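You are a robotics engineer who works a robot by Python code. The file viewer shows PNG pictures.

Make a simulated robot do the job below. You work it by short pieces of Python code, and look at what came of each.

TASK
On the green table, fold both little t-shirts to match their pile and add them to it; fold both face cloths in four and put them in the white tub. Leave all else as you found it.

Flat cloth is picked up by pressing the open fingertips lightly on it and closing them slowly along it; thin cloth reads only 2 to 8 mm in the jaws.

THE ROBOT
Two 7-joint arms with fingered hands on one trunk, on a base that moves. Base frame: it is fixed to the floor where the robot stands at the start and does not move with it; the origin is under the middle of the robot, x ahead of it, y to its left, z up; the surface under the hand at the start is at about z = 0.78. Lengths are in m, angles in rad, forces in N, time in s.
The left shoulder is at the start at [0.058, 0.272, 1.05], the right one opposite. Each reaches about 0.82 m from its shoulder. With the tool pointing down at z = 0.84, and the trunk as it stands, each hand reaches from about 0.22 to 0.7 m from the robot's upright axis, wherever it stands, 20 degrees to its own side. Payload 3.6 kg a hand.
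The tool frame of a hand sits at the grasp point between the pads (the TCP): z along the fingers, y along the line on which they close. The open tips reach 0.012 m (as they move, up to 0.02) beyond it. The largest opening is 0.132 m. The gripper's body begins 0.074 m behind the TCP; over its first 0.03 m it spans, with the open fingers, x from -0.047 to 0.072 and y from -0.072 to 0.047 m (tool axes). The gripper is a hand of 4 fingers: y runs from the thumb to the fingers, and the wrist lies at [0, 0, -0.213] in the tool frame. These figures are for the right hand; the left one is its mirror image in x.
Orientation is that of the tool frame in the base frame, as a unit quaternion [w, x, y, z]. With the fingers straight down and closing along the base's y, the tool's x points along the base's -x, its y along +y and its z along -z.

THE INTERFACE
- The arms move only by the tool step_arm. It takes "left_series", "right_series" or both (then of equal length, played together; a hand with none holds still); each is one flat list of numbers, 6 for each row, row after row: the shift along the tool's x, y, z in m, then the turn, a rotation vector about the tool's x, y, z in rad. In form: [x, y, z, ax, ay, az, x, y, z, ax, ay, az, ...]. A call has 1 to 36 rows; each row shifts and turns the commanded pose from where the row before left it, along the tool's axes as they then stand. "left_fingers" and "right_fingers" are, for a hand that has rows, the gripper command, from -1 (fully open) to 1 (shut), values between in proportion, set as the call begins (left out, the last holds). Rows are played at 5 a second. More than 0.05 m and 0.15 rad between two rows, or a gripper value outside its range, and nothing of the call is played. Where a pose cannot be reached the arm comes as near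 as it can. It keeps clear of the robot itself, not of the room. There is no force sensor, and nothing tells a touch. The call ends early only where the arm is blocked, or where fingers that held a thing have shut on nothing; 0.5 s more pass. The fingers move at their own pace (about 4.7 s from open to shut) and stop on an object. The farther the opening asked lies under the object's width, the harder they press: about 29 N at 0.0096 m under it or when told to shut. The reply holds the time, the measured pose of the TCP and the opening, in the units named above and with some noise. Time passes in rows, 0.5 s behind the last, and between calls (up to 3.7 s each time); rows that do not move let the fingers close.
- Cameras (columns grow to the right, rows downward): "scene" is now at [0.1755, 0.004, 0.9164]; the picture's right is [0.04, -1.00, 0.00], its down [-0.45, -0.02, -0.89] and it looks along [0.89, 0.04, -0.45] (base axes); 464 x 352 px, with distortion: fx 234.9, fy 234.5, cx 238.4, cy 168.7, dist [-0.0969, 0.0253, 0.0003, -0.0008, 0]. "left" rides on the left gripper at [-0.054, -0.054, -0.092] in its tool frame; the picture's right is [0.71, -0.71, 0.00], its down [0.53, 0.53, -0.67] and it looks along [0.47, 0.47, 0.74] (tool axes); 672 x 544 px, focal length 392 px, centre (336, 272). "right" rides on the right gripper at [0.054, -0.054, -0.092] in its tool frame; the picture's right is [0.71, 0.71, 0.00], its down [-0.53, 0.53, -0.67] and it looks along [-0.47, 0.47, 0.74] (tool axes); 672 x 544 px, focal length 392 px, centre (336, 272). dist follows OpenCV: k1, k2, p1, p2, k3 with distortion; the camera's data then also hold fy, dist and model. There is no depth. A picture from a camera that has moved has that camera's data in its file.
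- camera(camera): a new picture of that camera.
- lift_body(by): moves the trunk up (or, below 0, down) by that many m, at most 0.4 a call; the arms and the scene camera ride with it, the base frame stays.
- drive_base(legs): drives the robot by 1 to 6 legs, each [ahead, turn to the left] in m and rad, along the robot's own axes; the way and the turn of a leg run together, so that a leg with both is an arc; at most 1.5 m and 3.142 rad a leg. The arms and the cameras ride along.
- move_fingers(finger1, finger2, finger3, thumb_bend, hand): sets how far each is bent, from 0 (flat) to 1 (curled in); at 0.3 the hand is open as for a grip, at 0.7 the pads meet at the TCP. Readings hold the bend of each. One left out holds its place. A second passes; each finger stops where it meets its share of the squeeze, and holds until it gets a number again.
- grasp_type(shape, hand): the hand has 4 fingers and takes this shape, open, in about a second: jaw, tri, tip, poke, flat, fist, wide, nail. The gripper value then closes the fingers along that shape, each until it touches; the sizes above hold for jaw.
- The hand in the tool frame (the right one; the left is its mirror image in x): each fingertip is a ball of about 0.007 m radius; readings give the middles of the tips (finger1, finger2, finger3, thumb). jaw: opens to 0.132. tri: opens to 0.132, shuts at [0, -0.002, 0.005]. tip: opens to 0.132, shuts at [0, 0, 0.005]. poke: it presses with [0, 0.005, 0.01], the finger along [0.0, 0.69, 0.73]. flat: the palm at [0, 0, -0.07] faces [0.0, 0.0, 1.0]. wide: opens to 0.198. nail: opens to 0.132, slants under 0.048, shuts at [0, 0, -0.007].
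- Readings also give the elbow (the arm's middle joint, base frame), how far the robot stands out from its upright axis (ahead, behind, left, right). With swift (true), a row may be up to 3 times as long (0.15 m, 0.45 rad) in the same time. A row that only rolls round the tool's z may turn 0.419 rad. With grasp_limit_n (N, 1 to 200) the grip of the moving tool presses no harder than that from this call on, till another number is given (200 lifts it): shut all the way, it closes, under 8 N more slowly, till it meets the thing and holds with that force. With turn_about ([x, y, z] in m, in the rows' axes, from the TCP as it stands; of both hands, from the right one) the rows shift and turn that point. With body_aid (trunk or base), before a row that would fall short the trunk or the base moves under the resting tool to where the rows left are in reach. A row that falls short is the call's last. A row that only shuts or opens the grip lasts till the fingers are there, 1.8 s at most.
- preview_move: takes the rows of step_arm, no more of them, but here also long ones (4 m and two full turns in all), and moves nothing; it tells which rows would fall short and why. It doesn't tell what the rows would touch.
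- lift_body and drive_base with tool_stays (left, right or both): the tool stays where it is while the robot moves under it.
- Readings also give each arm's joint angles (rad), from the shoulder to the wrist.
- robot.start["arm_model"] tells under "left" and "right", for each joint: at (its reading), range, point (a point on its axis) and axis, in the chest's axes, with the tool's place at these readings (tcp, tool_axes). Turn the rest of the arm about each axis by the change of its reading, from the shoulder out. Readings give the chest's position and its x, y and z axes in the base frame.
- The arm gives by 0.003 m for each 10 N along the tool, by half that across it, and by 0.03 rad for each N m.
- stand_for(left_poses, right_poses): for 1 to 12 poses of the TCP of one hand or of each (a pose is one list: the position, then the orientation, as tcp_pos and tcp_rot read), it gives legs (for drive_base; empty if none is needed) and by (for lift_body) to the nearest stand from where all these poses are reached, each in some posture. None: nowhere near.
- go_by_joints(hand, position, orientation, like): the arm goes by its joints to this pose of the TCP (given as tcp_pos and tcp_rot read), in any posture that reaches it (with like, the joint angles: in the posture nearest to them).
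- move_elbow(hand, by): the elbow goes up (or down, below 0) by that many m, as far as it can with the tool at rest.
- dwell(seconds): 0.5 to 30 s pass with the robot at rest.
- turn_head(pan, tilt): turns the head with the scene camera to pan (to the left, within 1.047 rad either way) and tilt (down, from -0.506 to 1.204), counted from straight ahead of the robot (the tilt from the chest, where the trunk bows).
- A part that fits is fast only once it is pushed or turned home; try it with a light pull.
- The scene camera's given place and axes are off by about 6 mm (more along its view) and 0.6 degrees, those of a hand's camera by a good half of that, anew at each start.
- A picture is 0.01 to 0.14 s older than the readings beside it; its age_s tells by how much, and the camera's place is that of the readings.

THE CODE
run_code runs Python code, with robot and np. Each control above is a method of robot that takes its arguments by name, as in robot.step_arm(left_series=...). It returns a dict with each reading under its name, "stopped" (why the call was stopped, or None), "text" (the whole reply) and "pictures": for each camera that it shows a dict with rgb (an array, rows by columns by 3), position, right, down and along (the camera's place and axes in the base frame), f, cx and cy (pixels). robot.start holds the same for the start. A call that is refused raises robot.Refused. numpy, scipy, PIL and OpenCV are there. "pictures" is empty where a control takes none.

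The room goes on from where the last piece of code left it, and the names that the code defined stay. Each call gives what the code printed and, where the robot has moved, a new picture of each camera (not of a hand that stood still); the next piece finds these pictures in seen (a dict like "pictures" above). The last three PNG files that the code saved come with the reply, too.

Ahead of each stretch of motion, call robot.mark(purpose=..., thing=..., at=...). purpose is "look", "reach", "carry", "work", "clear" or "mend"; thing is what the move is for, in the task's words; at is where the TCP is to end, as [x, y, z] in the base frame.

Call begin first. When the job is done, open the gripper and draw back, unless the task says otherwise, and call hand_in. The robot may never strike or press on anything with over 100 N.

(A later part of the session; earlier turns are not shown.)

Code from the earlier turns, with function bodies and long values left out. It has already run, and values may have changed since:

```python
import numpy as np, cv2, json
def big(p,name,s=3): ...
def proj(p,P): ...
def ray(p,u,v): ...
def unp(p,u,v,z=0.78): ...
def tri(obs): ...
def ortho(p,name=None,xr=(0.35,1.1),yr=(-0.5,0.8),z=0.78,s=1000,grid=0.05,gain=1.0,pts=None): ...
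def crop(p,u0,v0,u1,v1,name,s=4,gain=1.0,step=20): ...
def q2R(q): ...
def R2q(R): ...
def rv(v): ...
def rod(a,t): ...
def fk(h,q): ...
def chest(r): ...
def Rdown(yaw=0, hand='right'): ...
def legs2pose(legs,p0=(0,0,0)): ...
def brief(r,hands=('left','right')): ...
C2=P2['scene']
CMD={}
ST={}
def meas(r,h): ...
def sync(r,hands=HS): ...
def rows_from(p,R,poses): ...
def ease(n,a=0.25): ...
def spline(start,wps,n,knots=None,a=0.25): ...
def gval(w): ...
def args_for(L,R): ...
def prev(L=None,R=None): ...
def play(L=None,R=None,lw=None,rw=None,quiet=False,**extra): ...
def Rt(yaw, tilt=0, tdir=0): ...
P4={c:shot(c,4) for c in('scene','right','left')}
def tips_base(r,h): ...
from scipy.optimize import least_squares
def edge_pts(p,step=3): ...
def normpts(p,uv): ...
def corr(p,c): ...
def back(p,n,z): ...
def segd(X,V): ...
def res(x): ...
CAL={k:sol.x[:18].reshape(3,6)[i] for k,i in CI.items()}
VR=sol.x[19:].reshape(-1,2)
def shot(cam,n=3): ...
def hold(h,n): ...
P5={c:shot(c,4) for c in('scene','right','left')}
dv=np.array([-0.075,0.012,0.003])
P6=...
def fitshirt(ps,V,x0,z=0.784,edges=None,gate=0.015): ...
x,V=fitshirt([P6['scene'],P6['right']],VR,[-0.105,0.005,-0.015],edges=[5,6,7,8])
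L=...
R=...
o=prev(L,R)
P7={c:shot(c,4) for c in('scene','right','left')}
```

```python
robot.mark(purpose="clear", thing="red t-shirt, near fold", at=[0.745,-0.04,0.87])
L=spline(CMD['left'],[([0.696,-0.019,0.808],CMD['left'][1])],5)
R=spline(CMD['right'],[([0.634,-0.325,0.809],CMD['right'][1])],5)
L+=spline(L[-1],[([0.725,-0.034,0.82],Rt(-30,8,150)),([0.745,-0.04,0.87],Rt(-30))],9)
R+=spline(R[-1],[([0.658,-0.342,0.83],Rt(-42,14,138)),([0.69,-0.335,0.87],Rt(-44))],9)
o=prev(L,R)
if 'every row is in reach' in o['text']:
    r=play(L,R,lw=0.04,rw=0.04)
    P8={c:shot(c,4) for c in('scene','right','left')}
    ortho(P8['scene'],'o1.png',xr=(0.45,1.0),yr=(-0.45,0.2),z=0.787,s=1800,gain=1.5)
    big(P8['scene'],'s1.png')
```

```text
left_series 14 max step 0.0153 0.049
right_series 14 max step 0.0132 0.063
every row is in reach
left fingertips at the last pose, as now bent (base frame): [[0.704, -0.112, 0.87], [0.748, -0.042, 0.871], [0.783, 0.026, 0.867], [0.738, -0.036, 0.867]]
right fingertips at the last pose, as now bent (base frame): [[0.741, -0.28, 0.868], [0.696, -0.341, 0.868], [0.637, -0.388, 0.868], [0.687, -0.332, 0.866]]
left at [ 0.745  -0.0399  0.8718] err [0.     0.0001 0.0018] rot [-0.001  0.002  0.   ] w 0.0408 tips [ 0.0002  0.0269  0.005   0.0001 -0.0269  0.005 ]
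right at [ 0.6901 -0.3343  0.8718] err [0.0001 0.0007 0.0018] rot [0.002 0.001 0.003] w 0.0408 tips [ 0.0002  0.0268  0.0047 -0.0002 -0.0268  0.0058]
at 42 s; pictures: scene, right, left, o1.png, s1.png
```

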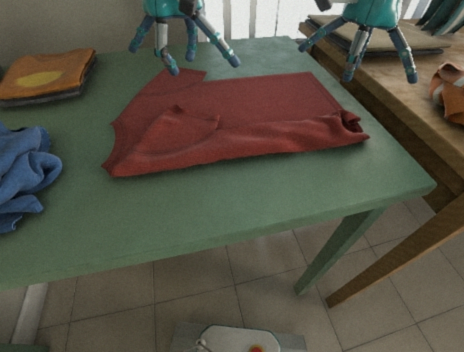

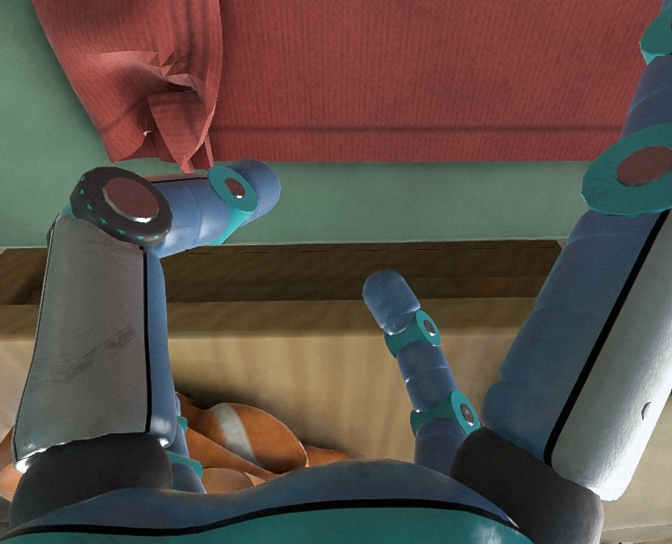

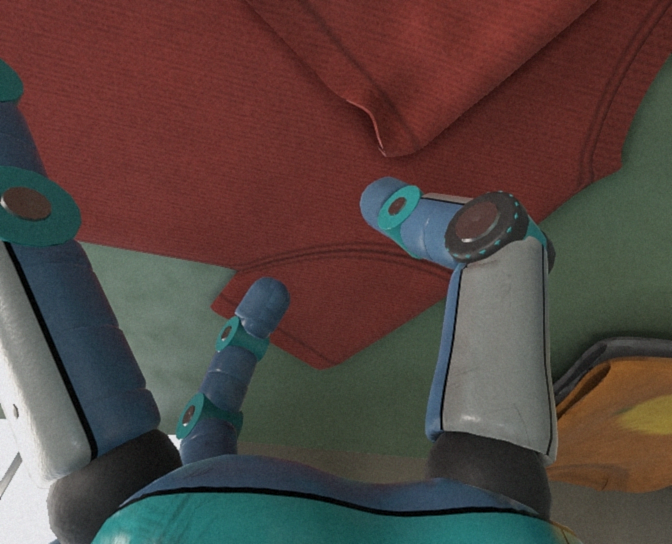

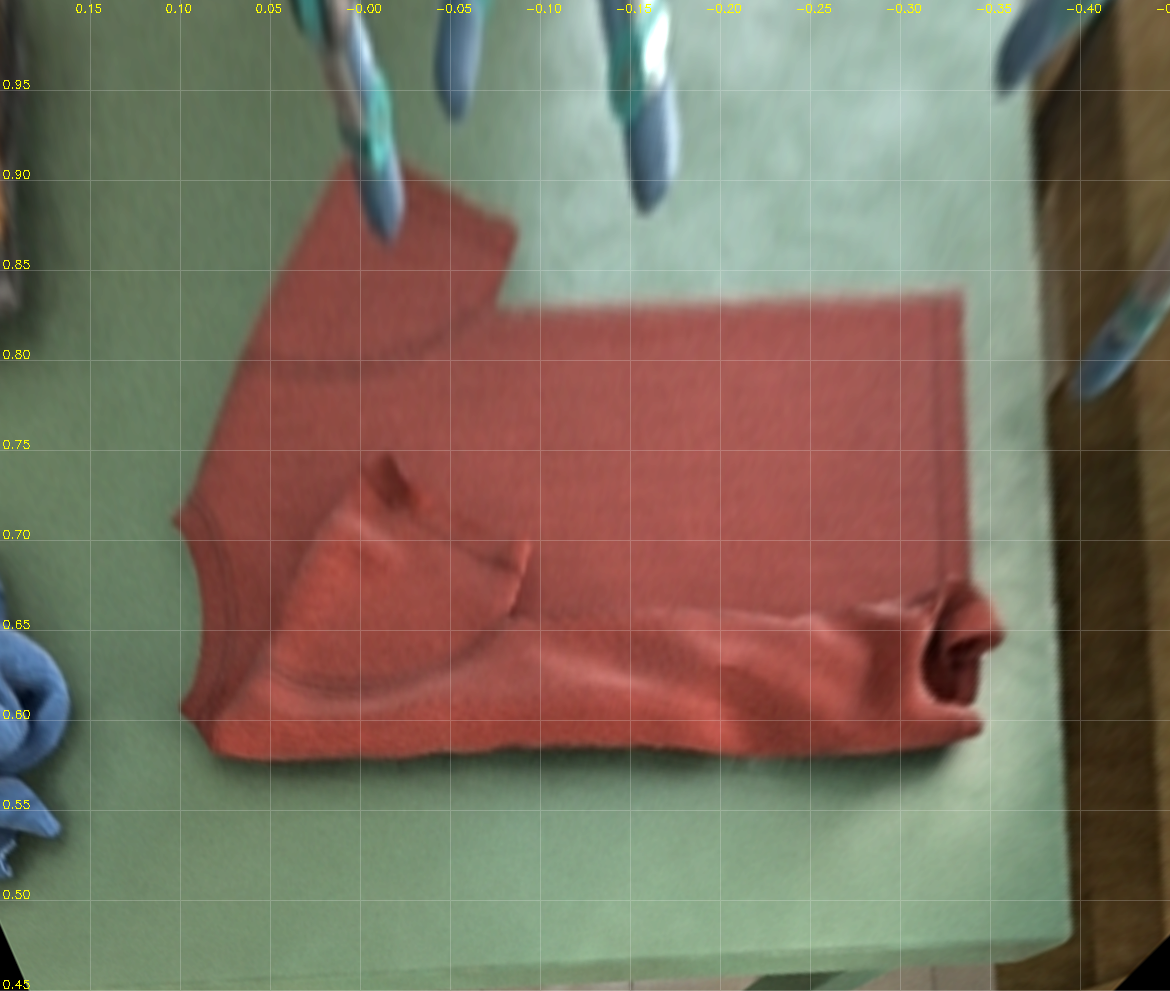

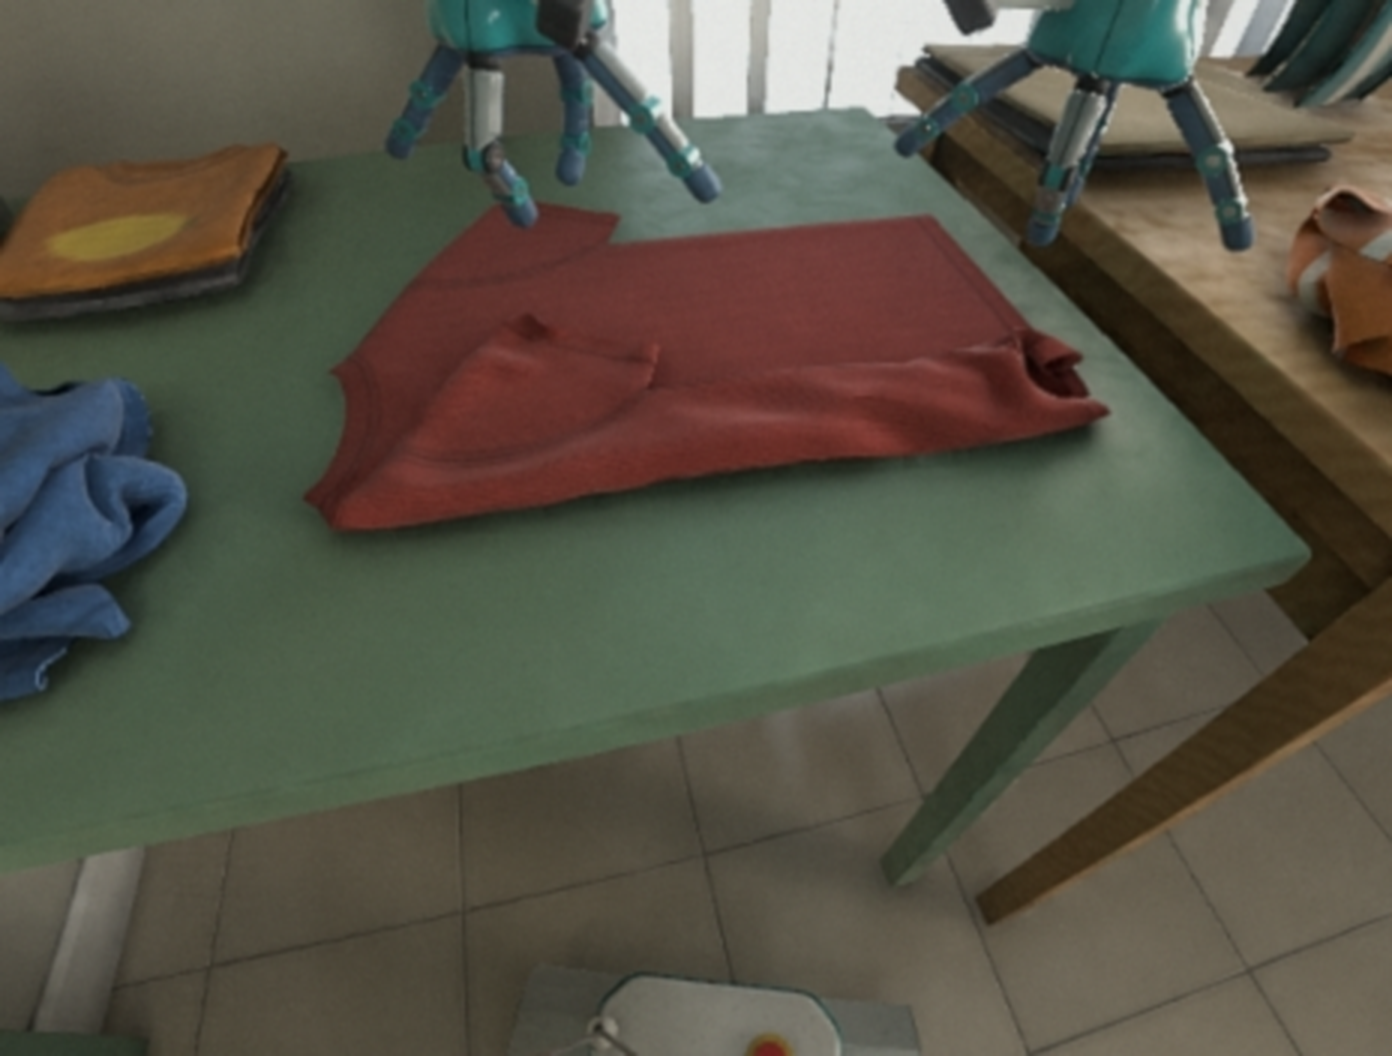

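```python
crop(P8['right'],20,0,260,200,'c1.png',s=5,gain=1.4)
crop(shot('scene',10),290,90,390,160,'c2.png',s=11,gain=1.9,step=10)
# strut: lines in left camera views
def plane(p,a,b):
    n=np.cross(ray(p,*a),ray(p,*b)); n/=np.linalg.norm(n); return n,n@p['position']
La=corr(P4['left'],CAL['left']); Lb=P6['left']; Lc=P5['left']
crop(P4['left'],480,0,672,300,'c3.png',s=3,gain=1.6)
print(tri([(La,612,95),(Lb,456,112),(Lc,630,92)]))
print(tri([(Lb,290,69),(P7['scene'],201,343),(C2,208,347)]))
```

```text
(array([0.1003, 0.1803, 0.2155]), [array([ 0.2, -0.8]), array([ 0.1, -0.5]), array([-0.5,  1.5])])
(array([0.3963, 0.0276, 0.2849]), [array([-0.8,  2.7]), array([-1.6, -1.1]), array([2.4, 1.4])])
at 42 s; pictures: c1.png, c2.png, c3.png
```

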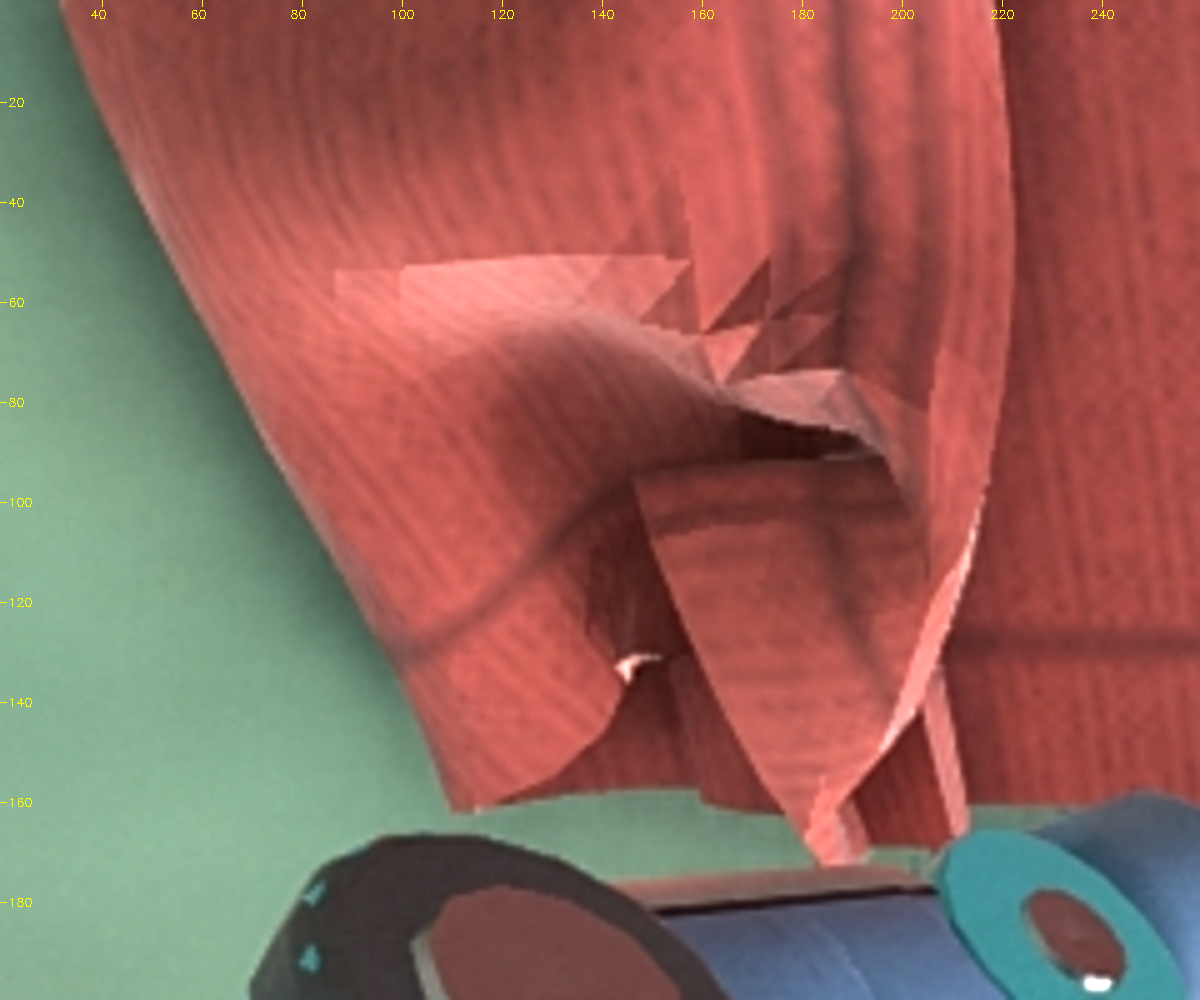

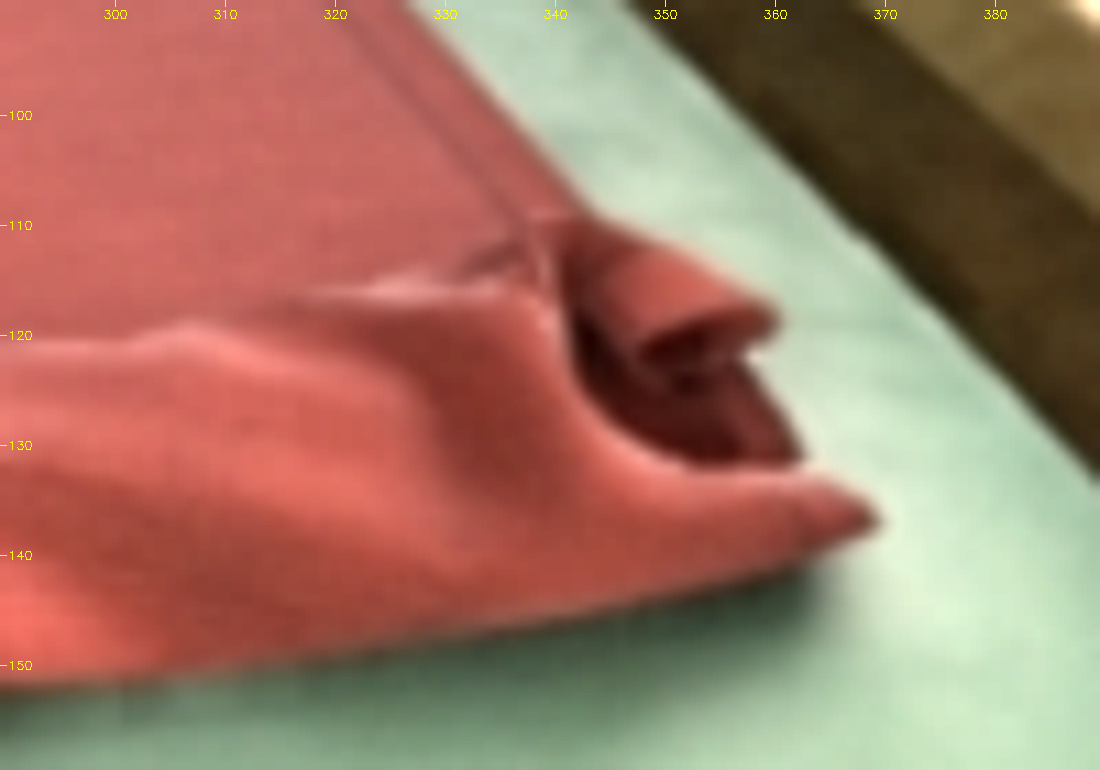

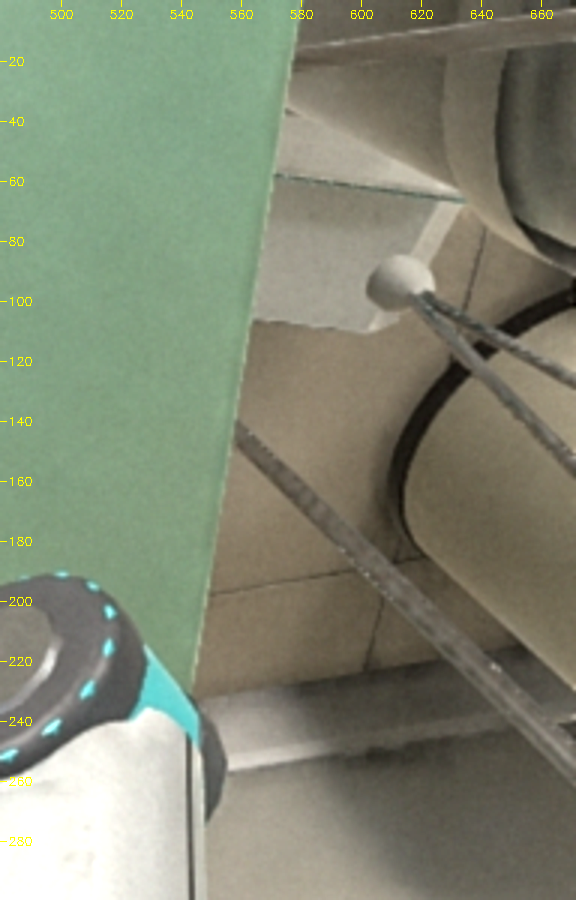

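```python
def to_robot(P,b=None):
    b=b or ST['r']['robot x, y, heading']; d=np.array(P[:2])-b[:2]; c,s=np.cos(b[2]),np.sin(b[2]); return np.array([c*d[0]+s*d[1],-s*d[0]+c*d[1],P[2]])
n1,d1=plane(La,(560,143),(672,259)); n2,d2=plane(Lb,(291,72),(672,465))
print('angle',np.degrees(np.arccos(abs(n1@n2))))
for z in (0.285,0.5,0.7,0.78,0.9,1.0):
    xy=np.linalg.solve(np.array([n1[:2],n2[:2]]),[d1-n1[2]*z,d2-n2[2]*z]); print(z,to_robot([*xy,z]))
# column silhouette
for pt in [(360,15),(440,60),(530,115),(672,185)]:
    d=ray(Lb,*pt); b=np.r_[ST['r']['robot x, y, heading'][:2],0]; o=Lb['position']
    t=((b-o)[:2]@d[:2])/(d[:2]@d[:2]); X=o+t*d; print(pt,to_robot(X))
```

```text
angle 10.311712725050121
0.285 [0.2035 0.0919 0.285 ]
0.5 [0.1626 0.119  0.5   ]
0.7 [0.1245 0.1443 0.7   ]
0.78 [0.1093 0.1544 0.78  ]
0.9 [0.0865 0.1695 0.9   ]
1.0 [0.0674 0.1821 1.    ]
(360, 15) [ 0.0045  0.0386 -0.0103]
(440, 60) [0.0138 0.0636 0.4051]
(530, 115) [0.0219 0.0779 0.6116]
(672, 185) [0.0241 0.0812 0.7543]
at 42 s; pictures: none, as the robot has not moved
```

```python
robot.mark(purpose="work", thing="red t-shirt, smooth the hem corner", at=[0.66,-0.35,0.804])
R=spline(CMD['right'],[([0.635,-0.275,0.84],Rt(-66)),([0.622,-0.255,0.812],Rt(-68)),([0.63,-0.28,0.803],Rt(-68)),([0.655,-0.345,0.802],Rt(-68)),([0.668,-0.36,0.815],Rt(-66)),([0.69,-0.345,0.87],Rt(-50))],26,knots=[0,0.17,0.27,0.38,0.72,0.82,1],a=0.12)
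o=prev(None,R)
if 'every row is in reach' in o['text']:
    r=play(None,R)
    P8={c:shot(c,4) for c in('scene','right')}
    ortho(P8['scene'],'o1.png',xr=(0.45,1.0),yr=(-0.45,0.2),z=0.787,s=1800,gain=1.5)
```

```text
right_series 26 max step 0.0225 0.099
every row is in reach
right fingertips at the last pose, as now bent (base frame): [[0.763, -0.283, 0.881], [0.707, -0.365, 0.867], [0.616, -0.406, 0.881], [0.672, -0.324, 0.866]]
right at [ 0.6891 -0.3437  0.8725] err [-0.0009  0.0013  0.0025] rot [0.002 0.005 0.004] w 0.0408 tips [ 0.0002  0.0268  0.0047 -0.0002 -0.0268  0.0058]
at 47 s; pictures: scene, right, o1.png
```

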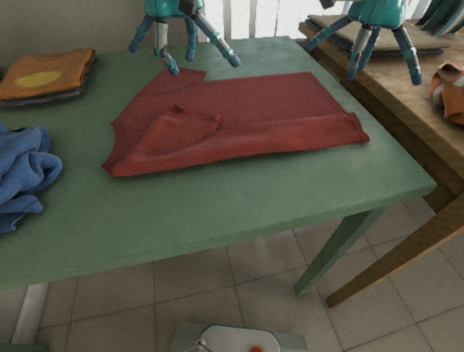

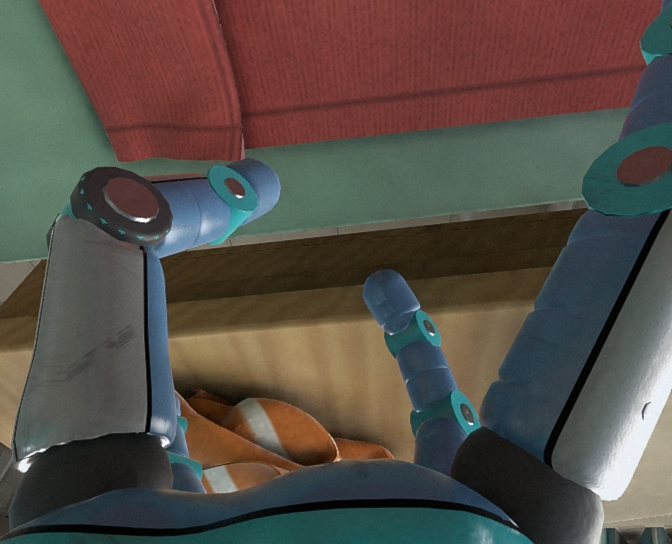

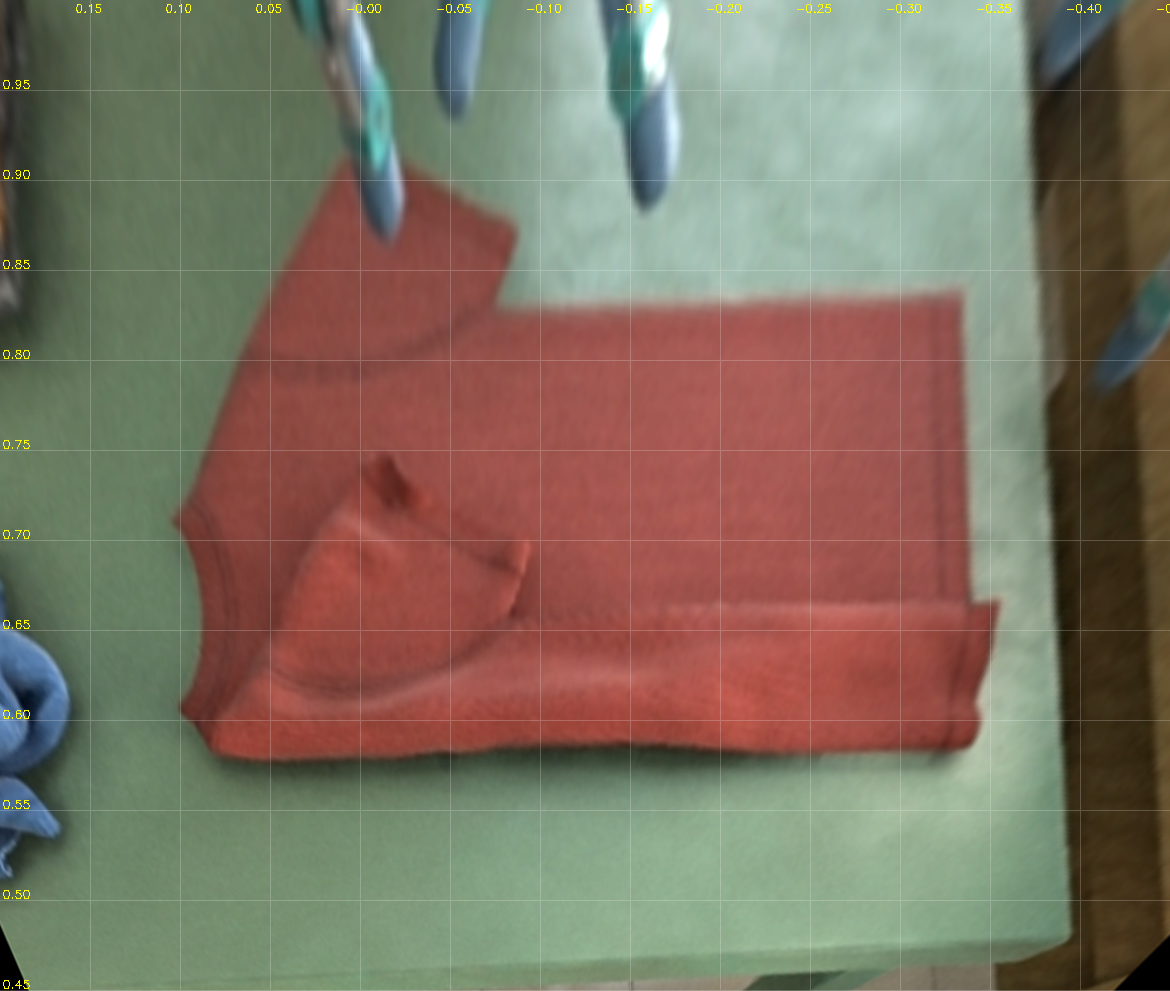

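```python
robot.mark(purpose="reach", thing="red t-shirt, far cuff and hem corner", at=[0.893,-0.02,0.795])
r=robot.drive_base(legs=[[0.116,0.075]]); brief(r)
r=robot.lift_body(by=-0.06,tool_stays='both'); brief(r); sync(r)
P9={c:shot(c,4) for c in('scene','right','left')}
ortho(P9['scene'],'o1.png',xr=(0.45,1.0),yr=(-0.45,0.2),z=0.784,s=1800,gain=1.5)
ortho(P9['left'],'o2.png',xr=(0.75,1.0),yr=(-0.17,0.13),z=0.784,s=3000,grid=0.02,gain=1.5)
```

```text
t 49.0 stopped None base [0.2972, -0.0518, -0.222] chest [0.306, -0.0526, 1.1786] out [0.63, 0.26, 0.42, 0.41]
  left [0.8579, -0.033, 0.8713] [0.001, 0.848, 0.53, 0.0] w 0.0408 bend [0.05, 0.58, 0.05, 0.57] q [1.337, 0.562, -1.349, 1.227, -1.676, 1.386, -2.45] elb [0.7131, 0.2129, 1.1421]
  right [0.8239, -0.3402, 0.8721] [-0.002, 0.927, 0.376, -0.002] w 0.0408 bend [0.06, 0.58, 0.06, 0.58] q [1.342, 0.534, -1.332, 1.028, 1.494, -1.393, 1.328] elb [0.5649, -0.4579, 1.1411]
t 50.6 stopped None base [0.2972, -0.0517, -0.222] chest [0.3098, -0.0539, 1.1195] out [0.63, 0.26, 0.42, 0.42]
  left [0.8578, -0.0331, 0.872] [0.001, 0.848, 0.531, 0.0] w 0.0408 bend [0.05, 0.58, 0.05, 0.57] q [1.433, 0.63, -1.3, 1.316, -1.618, 1.482, -2.41] elb [0.721, 0.2219, 1.1129]
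  right [0.824, -0.3405, 0.8724] [-0.002, 0.927, 0.376, -0.001] w 0.0408 bend [0.06, 0.58, 0.06, 0.58] q [1.436, 0.611, -1.293, 1.131, 1.539, -1.487, 1.377] elb [0.5669, -0.4729, 1.113]
at 51 s; pictures: scene, right, left, o1.png, o2.png
```

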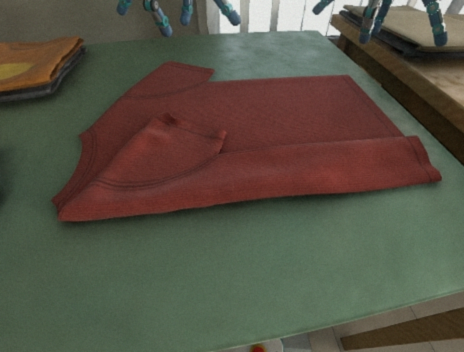

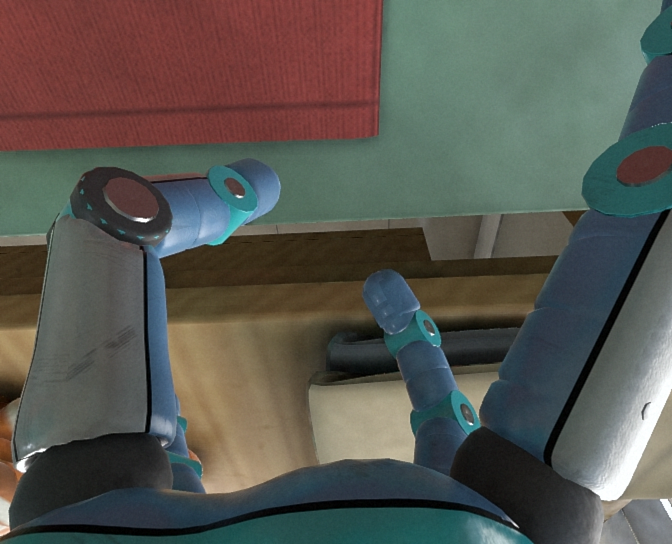

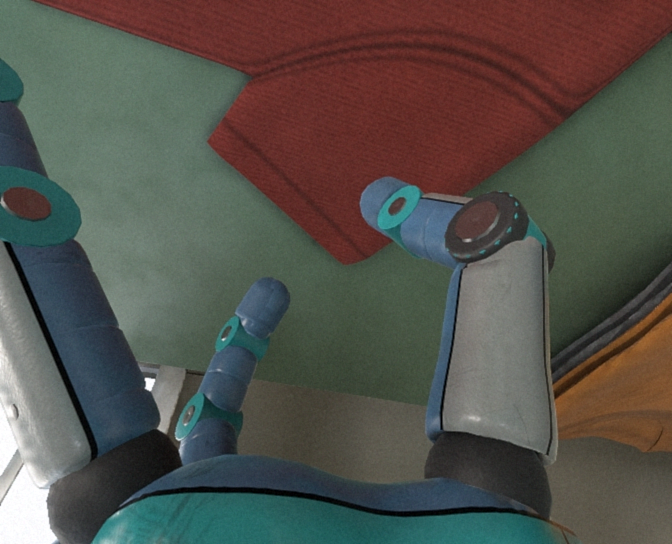

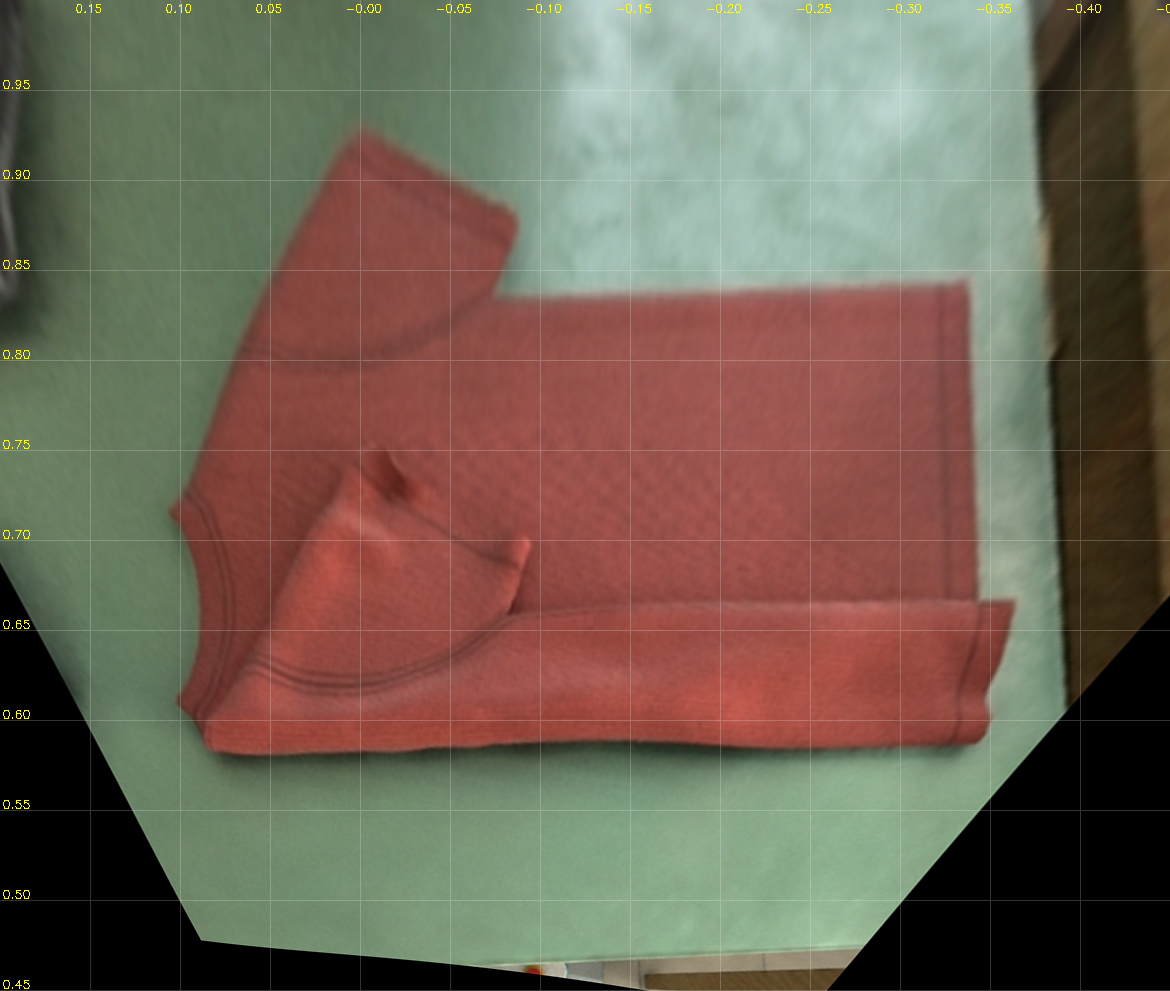

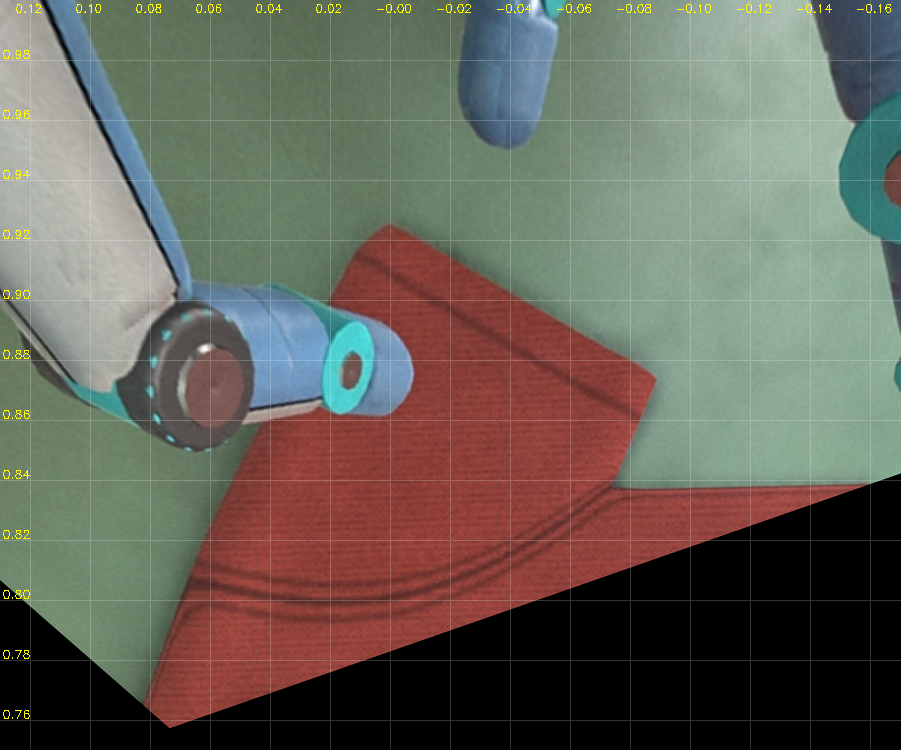

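```python
print('hem corner',unp(P9['right'],379,135,0.784),unp(P9['right'],382,5,0.784),'brown edge',unp(P9['right'],380,287,0.814),unp(P9['right'],250,294,0.814))
gL=np.array([0.8915,-0.017,0.788]); gR=np.array([0.8205,-0.303,0.7935])
L=spline(CMD['left'],[(gL+[-0.003,-0.001,0.025],Rt(-30)),(gL,Rt(-30))],13,a=0.35)
R=spline(CMD['right'],[(gR+[0,-0.002,0.04],Rt(0)),(gR,Rt(2))],13,knots=[0,0.65,1],a=0.35)
o=prev(L,R)
```

```text
hem corner [ 0.8481 -0.3381  0.784 ] [ 0.8462 -0.288   0.784 ] brown edge [ 0.8503 -0.4067  0.814 ] [ 0.7818 -0.411   0.814 ]
left_series 13 max step 0.0109 0.011
right_series 13 max step 0.0116 0.146
every row is in reach
left fingertips at the last pose, as now bent (base frame): [[0.843, -0.1, 0.797], [0.915, -0.03, 0.782], [0.94, 0.067, 0.798], [0.868, -0.003, 0.782]]
right fingertips at the last pose, as now bent (base frame): [[0.817, -0.207, 0.802], [0.847, -0.302, 0.788], [0.823, -0.399, 0.802], [0.793, -0.304, 0.787]]
at 51 s; pictures: scene
```

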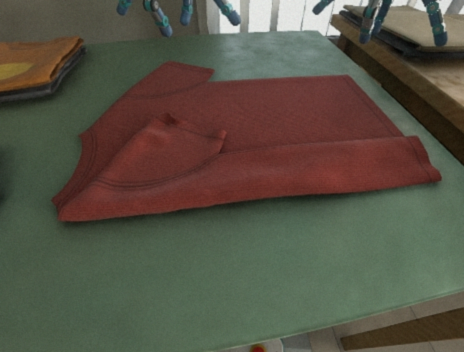

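```python
gR=np.array([0.824,-0.296,0.7935])
L=spline(CMD['left'],[(gL+[-0.003,-0.001,0.025],Rt(-30)),(gL,Rt(-30))],14,a=0.35)
R=spline(CMD['right'],[(gR+[0,-0.001,0.04],Rt(-2)),(gR,Rt(0))],14,knots=[0,0.65,1],a=0.35)
r=play(L,R,lw=0.033,rw=0.033); print(r['left_bend'],r['right_bend'])
```

```text
left at [ 0.8919 -0.0173  0.7921] err [ 0.0004 -0.0003  0.0041] rot [-0.002 -0.004  0.   ] w 0.0343 tips [ 0.0003  0.0227  0.0051 -0.0002 -0.0232  0.0049]
right at [ 0.8229 -0.2955  0.7971] err [-0.0011  0.0005  0.0036] rot [-0.004  0.004  0.   ] w 0.0343 tips [ 0.0003  0.0232  0.005   0.0007 -0.0228  0.0045]
[0.09, 0.61, 0.05, 0.59] [0.09, 0.6, 0.09, 0.6]
at 54 s; pictures: scene, right, left
```

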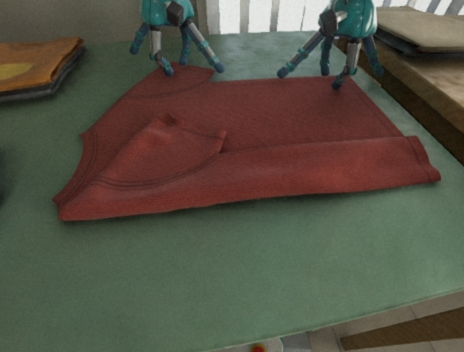

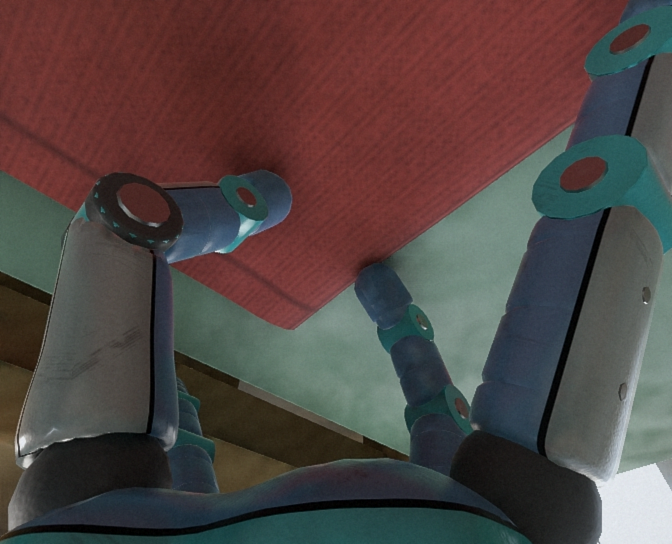

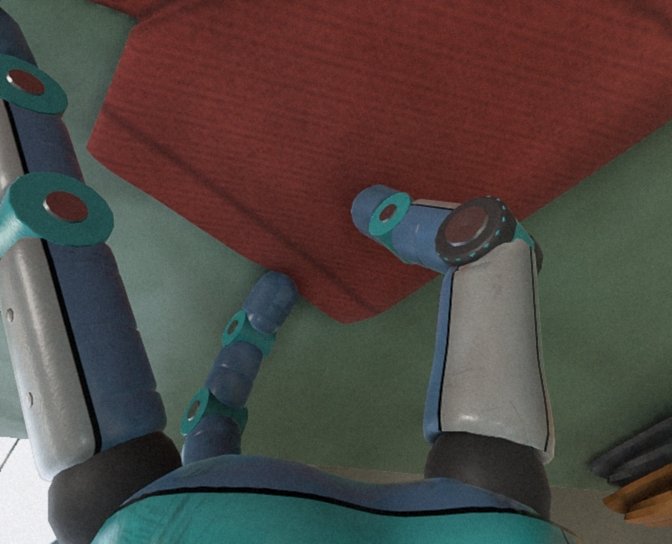

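```python
r=play(hold('left',7),hold('right',7),lw=0,rw=0); print(r['left_bend'],r['right_bend'])
robot.mark(purpose="work", thing="red t-shirt, fold the far side in", at=[0.652,-0.02,0.818])
L=spline(CMD['left'],[([0.889,-0.017,0.80],Rt(-30)),([0.875,-0.017,0.82],Rt(-27))],4)
R=spline(CMD['right'],[([0.823,-0.296,0.803],Rt(0)),([0.816,-0.297,0.818],Rt(0))],4)
r=play(L,R)
```

```text
left at [ 0.8916 -0.018   0.7927] err [ 0.0001 -0.001   0.0047] rot [-0.005 -0.007 -0.004] w 0.0007 tips [-0.0003  0.0064  0.0052  0.0002 -0.0064  0.0054]
right at [ 0.8234 -0.2955  0.7983] err [-0.0006  0.0005  0.0048] rot [-0.001 -0.001  0.003] w 0.0 tips [-0.0006  0.0039  0.0052  0.0006 -0.0062  0.0057]
[0.28, 0.7, 0.26, 0.7] [0.27, 0.71, 0.27, 0.7]
left at [ 0.8754 -0.0165  0.82  ] err [0.0004 0.0005 0.    ] rot [-0.002 -0.001 -0.001] w 0.0007 tips [-0.0003  0.0073  0.0038  0.0002 -0.0064  0.0054]
right at [ 0.8158 -0.2973  0.8179] err [-0.0002 -0.0003 -0.0001] rot [-0.001 -0.001  0.   ] w 0.0 tips [-0.0006  0.0039  0.0052  0.0006 -0.0062  0.0057]
at 59 s; pictures: scene, right, left
```

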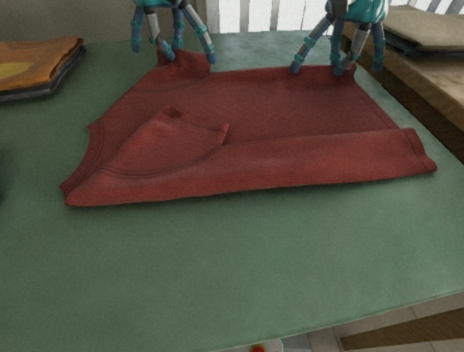

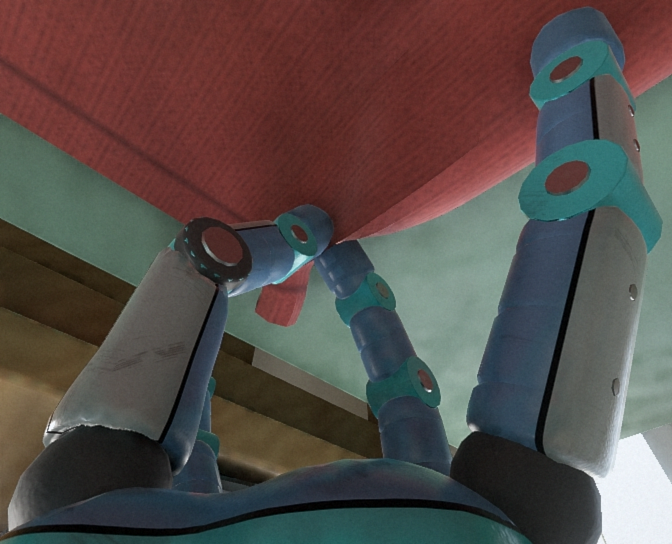

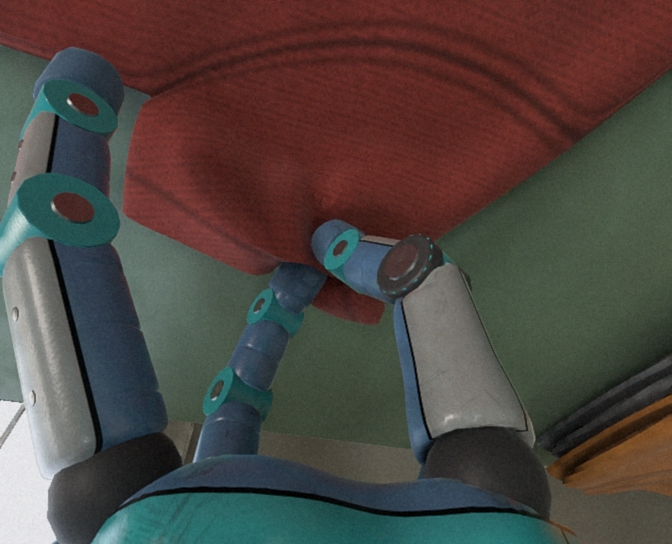

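```python
p=shot('scene',4)
ortho(p,'o1.png',xr=(0.5,0.95),yr=(-0.42,0.15),z=0.785,s=2000,gain=1.5,grid=0.02)
```

```text
at 65 s; pictures: o1.png
```

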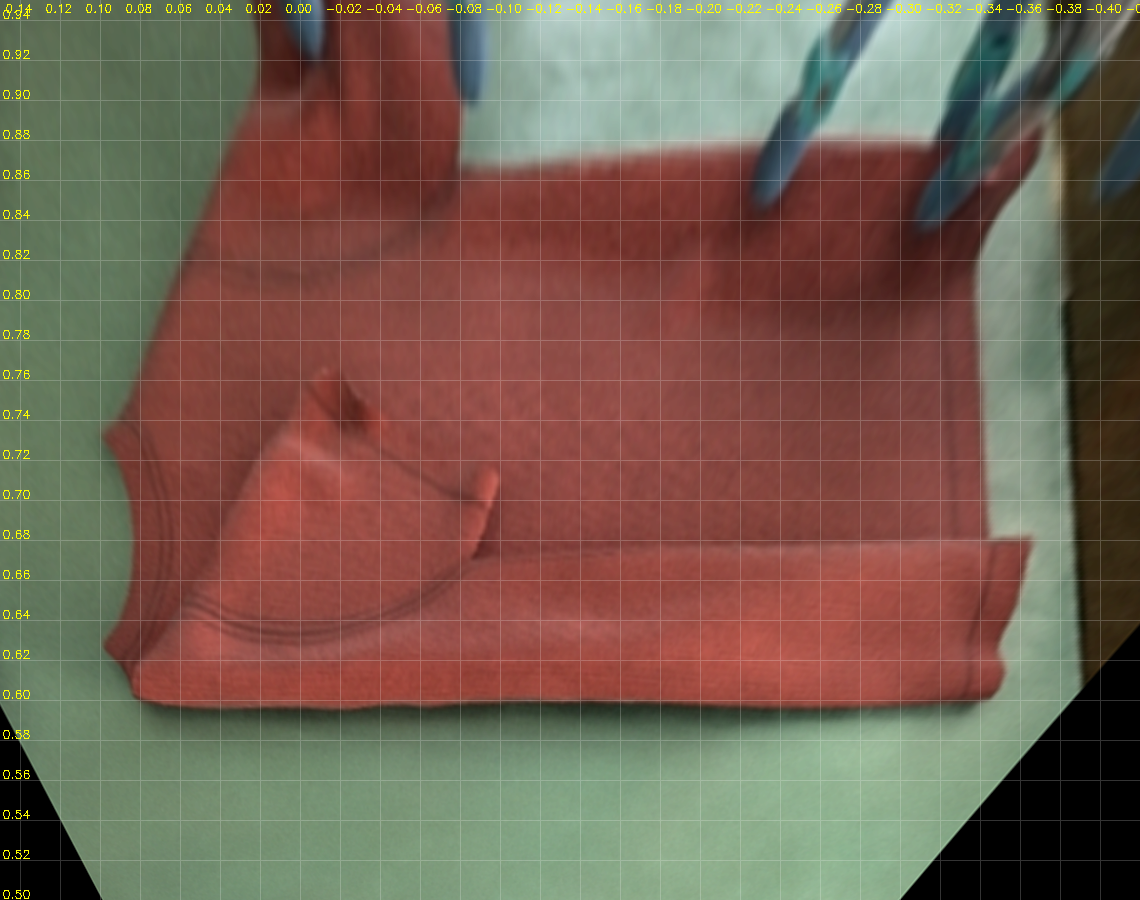

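```python
L=spline(CMD['left'],[([0.83,-0.018,0.866],Rt(-16)),([0.774,-0.02,0.898],Rt(0,6,0)),([0.715,-0.02,0.865],Rt(16,14,15)),([0.667,-0.02,0.816],Rt(30,22,30))],20,knots=[0,0.22,0.47,0.73,1])
R=spline(CMD['right'],[([0.80,-0.299,0.836],Rt(0,4,0)),([0.779,-0.301,0.843],Rt(0,12,0)),([0.757,-0.303,0.832],Rt(0,22,0)),([0.742,-0.305,0.81],Rt(0,30,0))],20,knots=[0,0.22,0.47,0.73,1])
o=prev(L,R)
if 'every row is in reach' in o['text']:
    r=play(L,R)
    p=shot('scene',4)
    ortho(p,'o1.png',xr=(0.5,0.95),yr=(-0.42,0.15),z=0.79,s=2000,gain=1.5,grid=0.02)
    ortho(shot('left'),'o2.png',xr=(0.55,0.85),yr=(-0.15,0.15),z=0.79,s=2500,gain=1.5,grid=0.02)
    ortho(shot('right'),'o3.png',xr=(0.6,0.9),yr=(-0.42,-0.12),z=0.79,s=2500,gain=1.5,grid=0.02)
```

```text
left_series 20 max step 0.0186 0.08
right_series 20 max step 0.0068 0.045
every row is in reach
left fingertips at the last pose, as now bent (base frame): [[0.706, -0.084, 0.811], [0.674, -0.015, 0.814], [0.631, 0.046, 0.811], [0.664, -0.021, 0.808]]
right fingertips at the last pose, as now bent (base frame): [[0.743, -0.228, 0.806], [0.747, -0.304, 0.807], [0.743, -0.38, 0.806], [0.739, -0.304, 0.801]]
left at [ 0.667  -0.0198  0.8154] err [ 0.      0.0002 -0.0006] rot [-0.001 -0.002 -0.004] w 0.0007 tips [-0.0003  0.0073  0.0038  0.0001 -0.0046  0.0043]
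right at [ 0.7416 -0.3041  0.8098] err [-0.0004  0.0009 -0.0002] rot [0.003 0.001 0.004] w 0.0 tips [-0.0005  0.0055  0.0061 -0.0002 -0.0033  0.0044]
at 69 s; pictures: scene, right, left, o1.png, o2.png, o3.png
```

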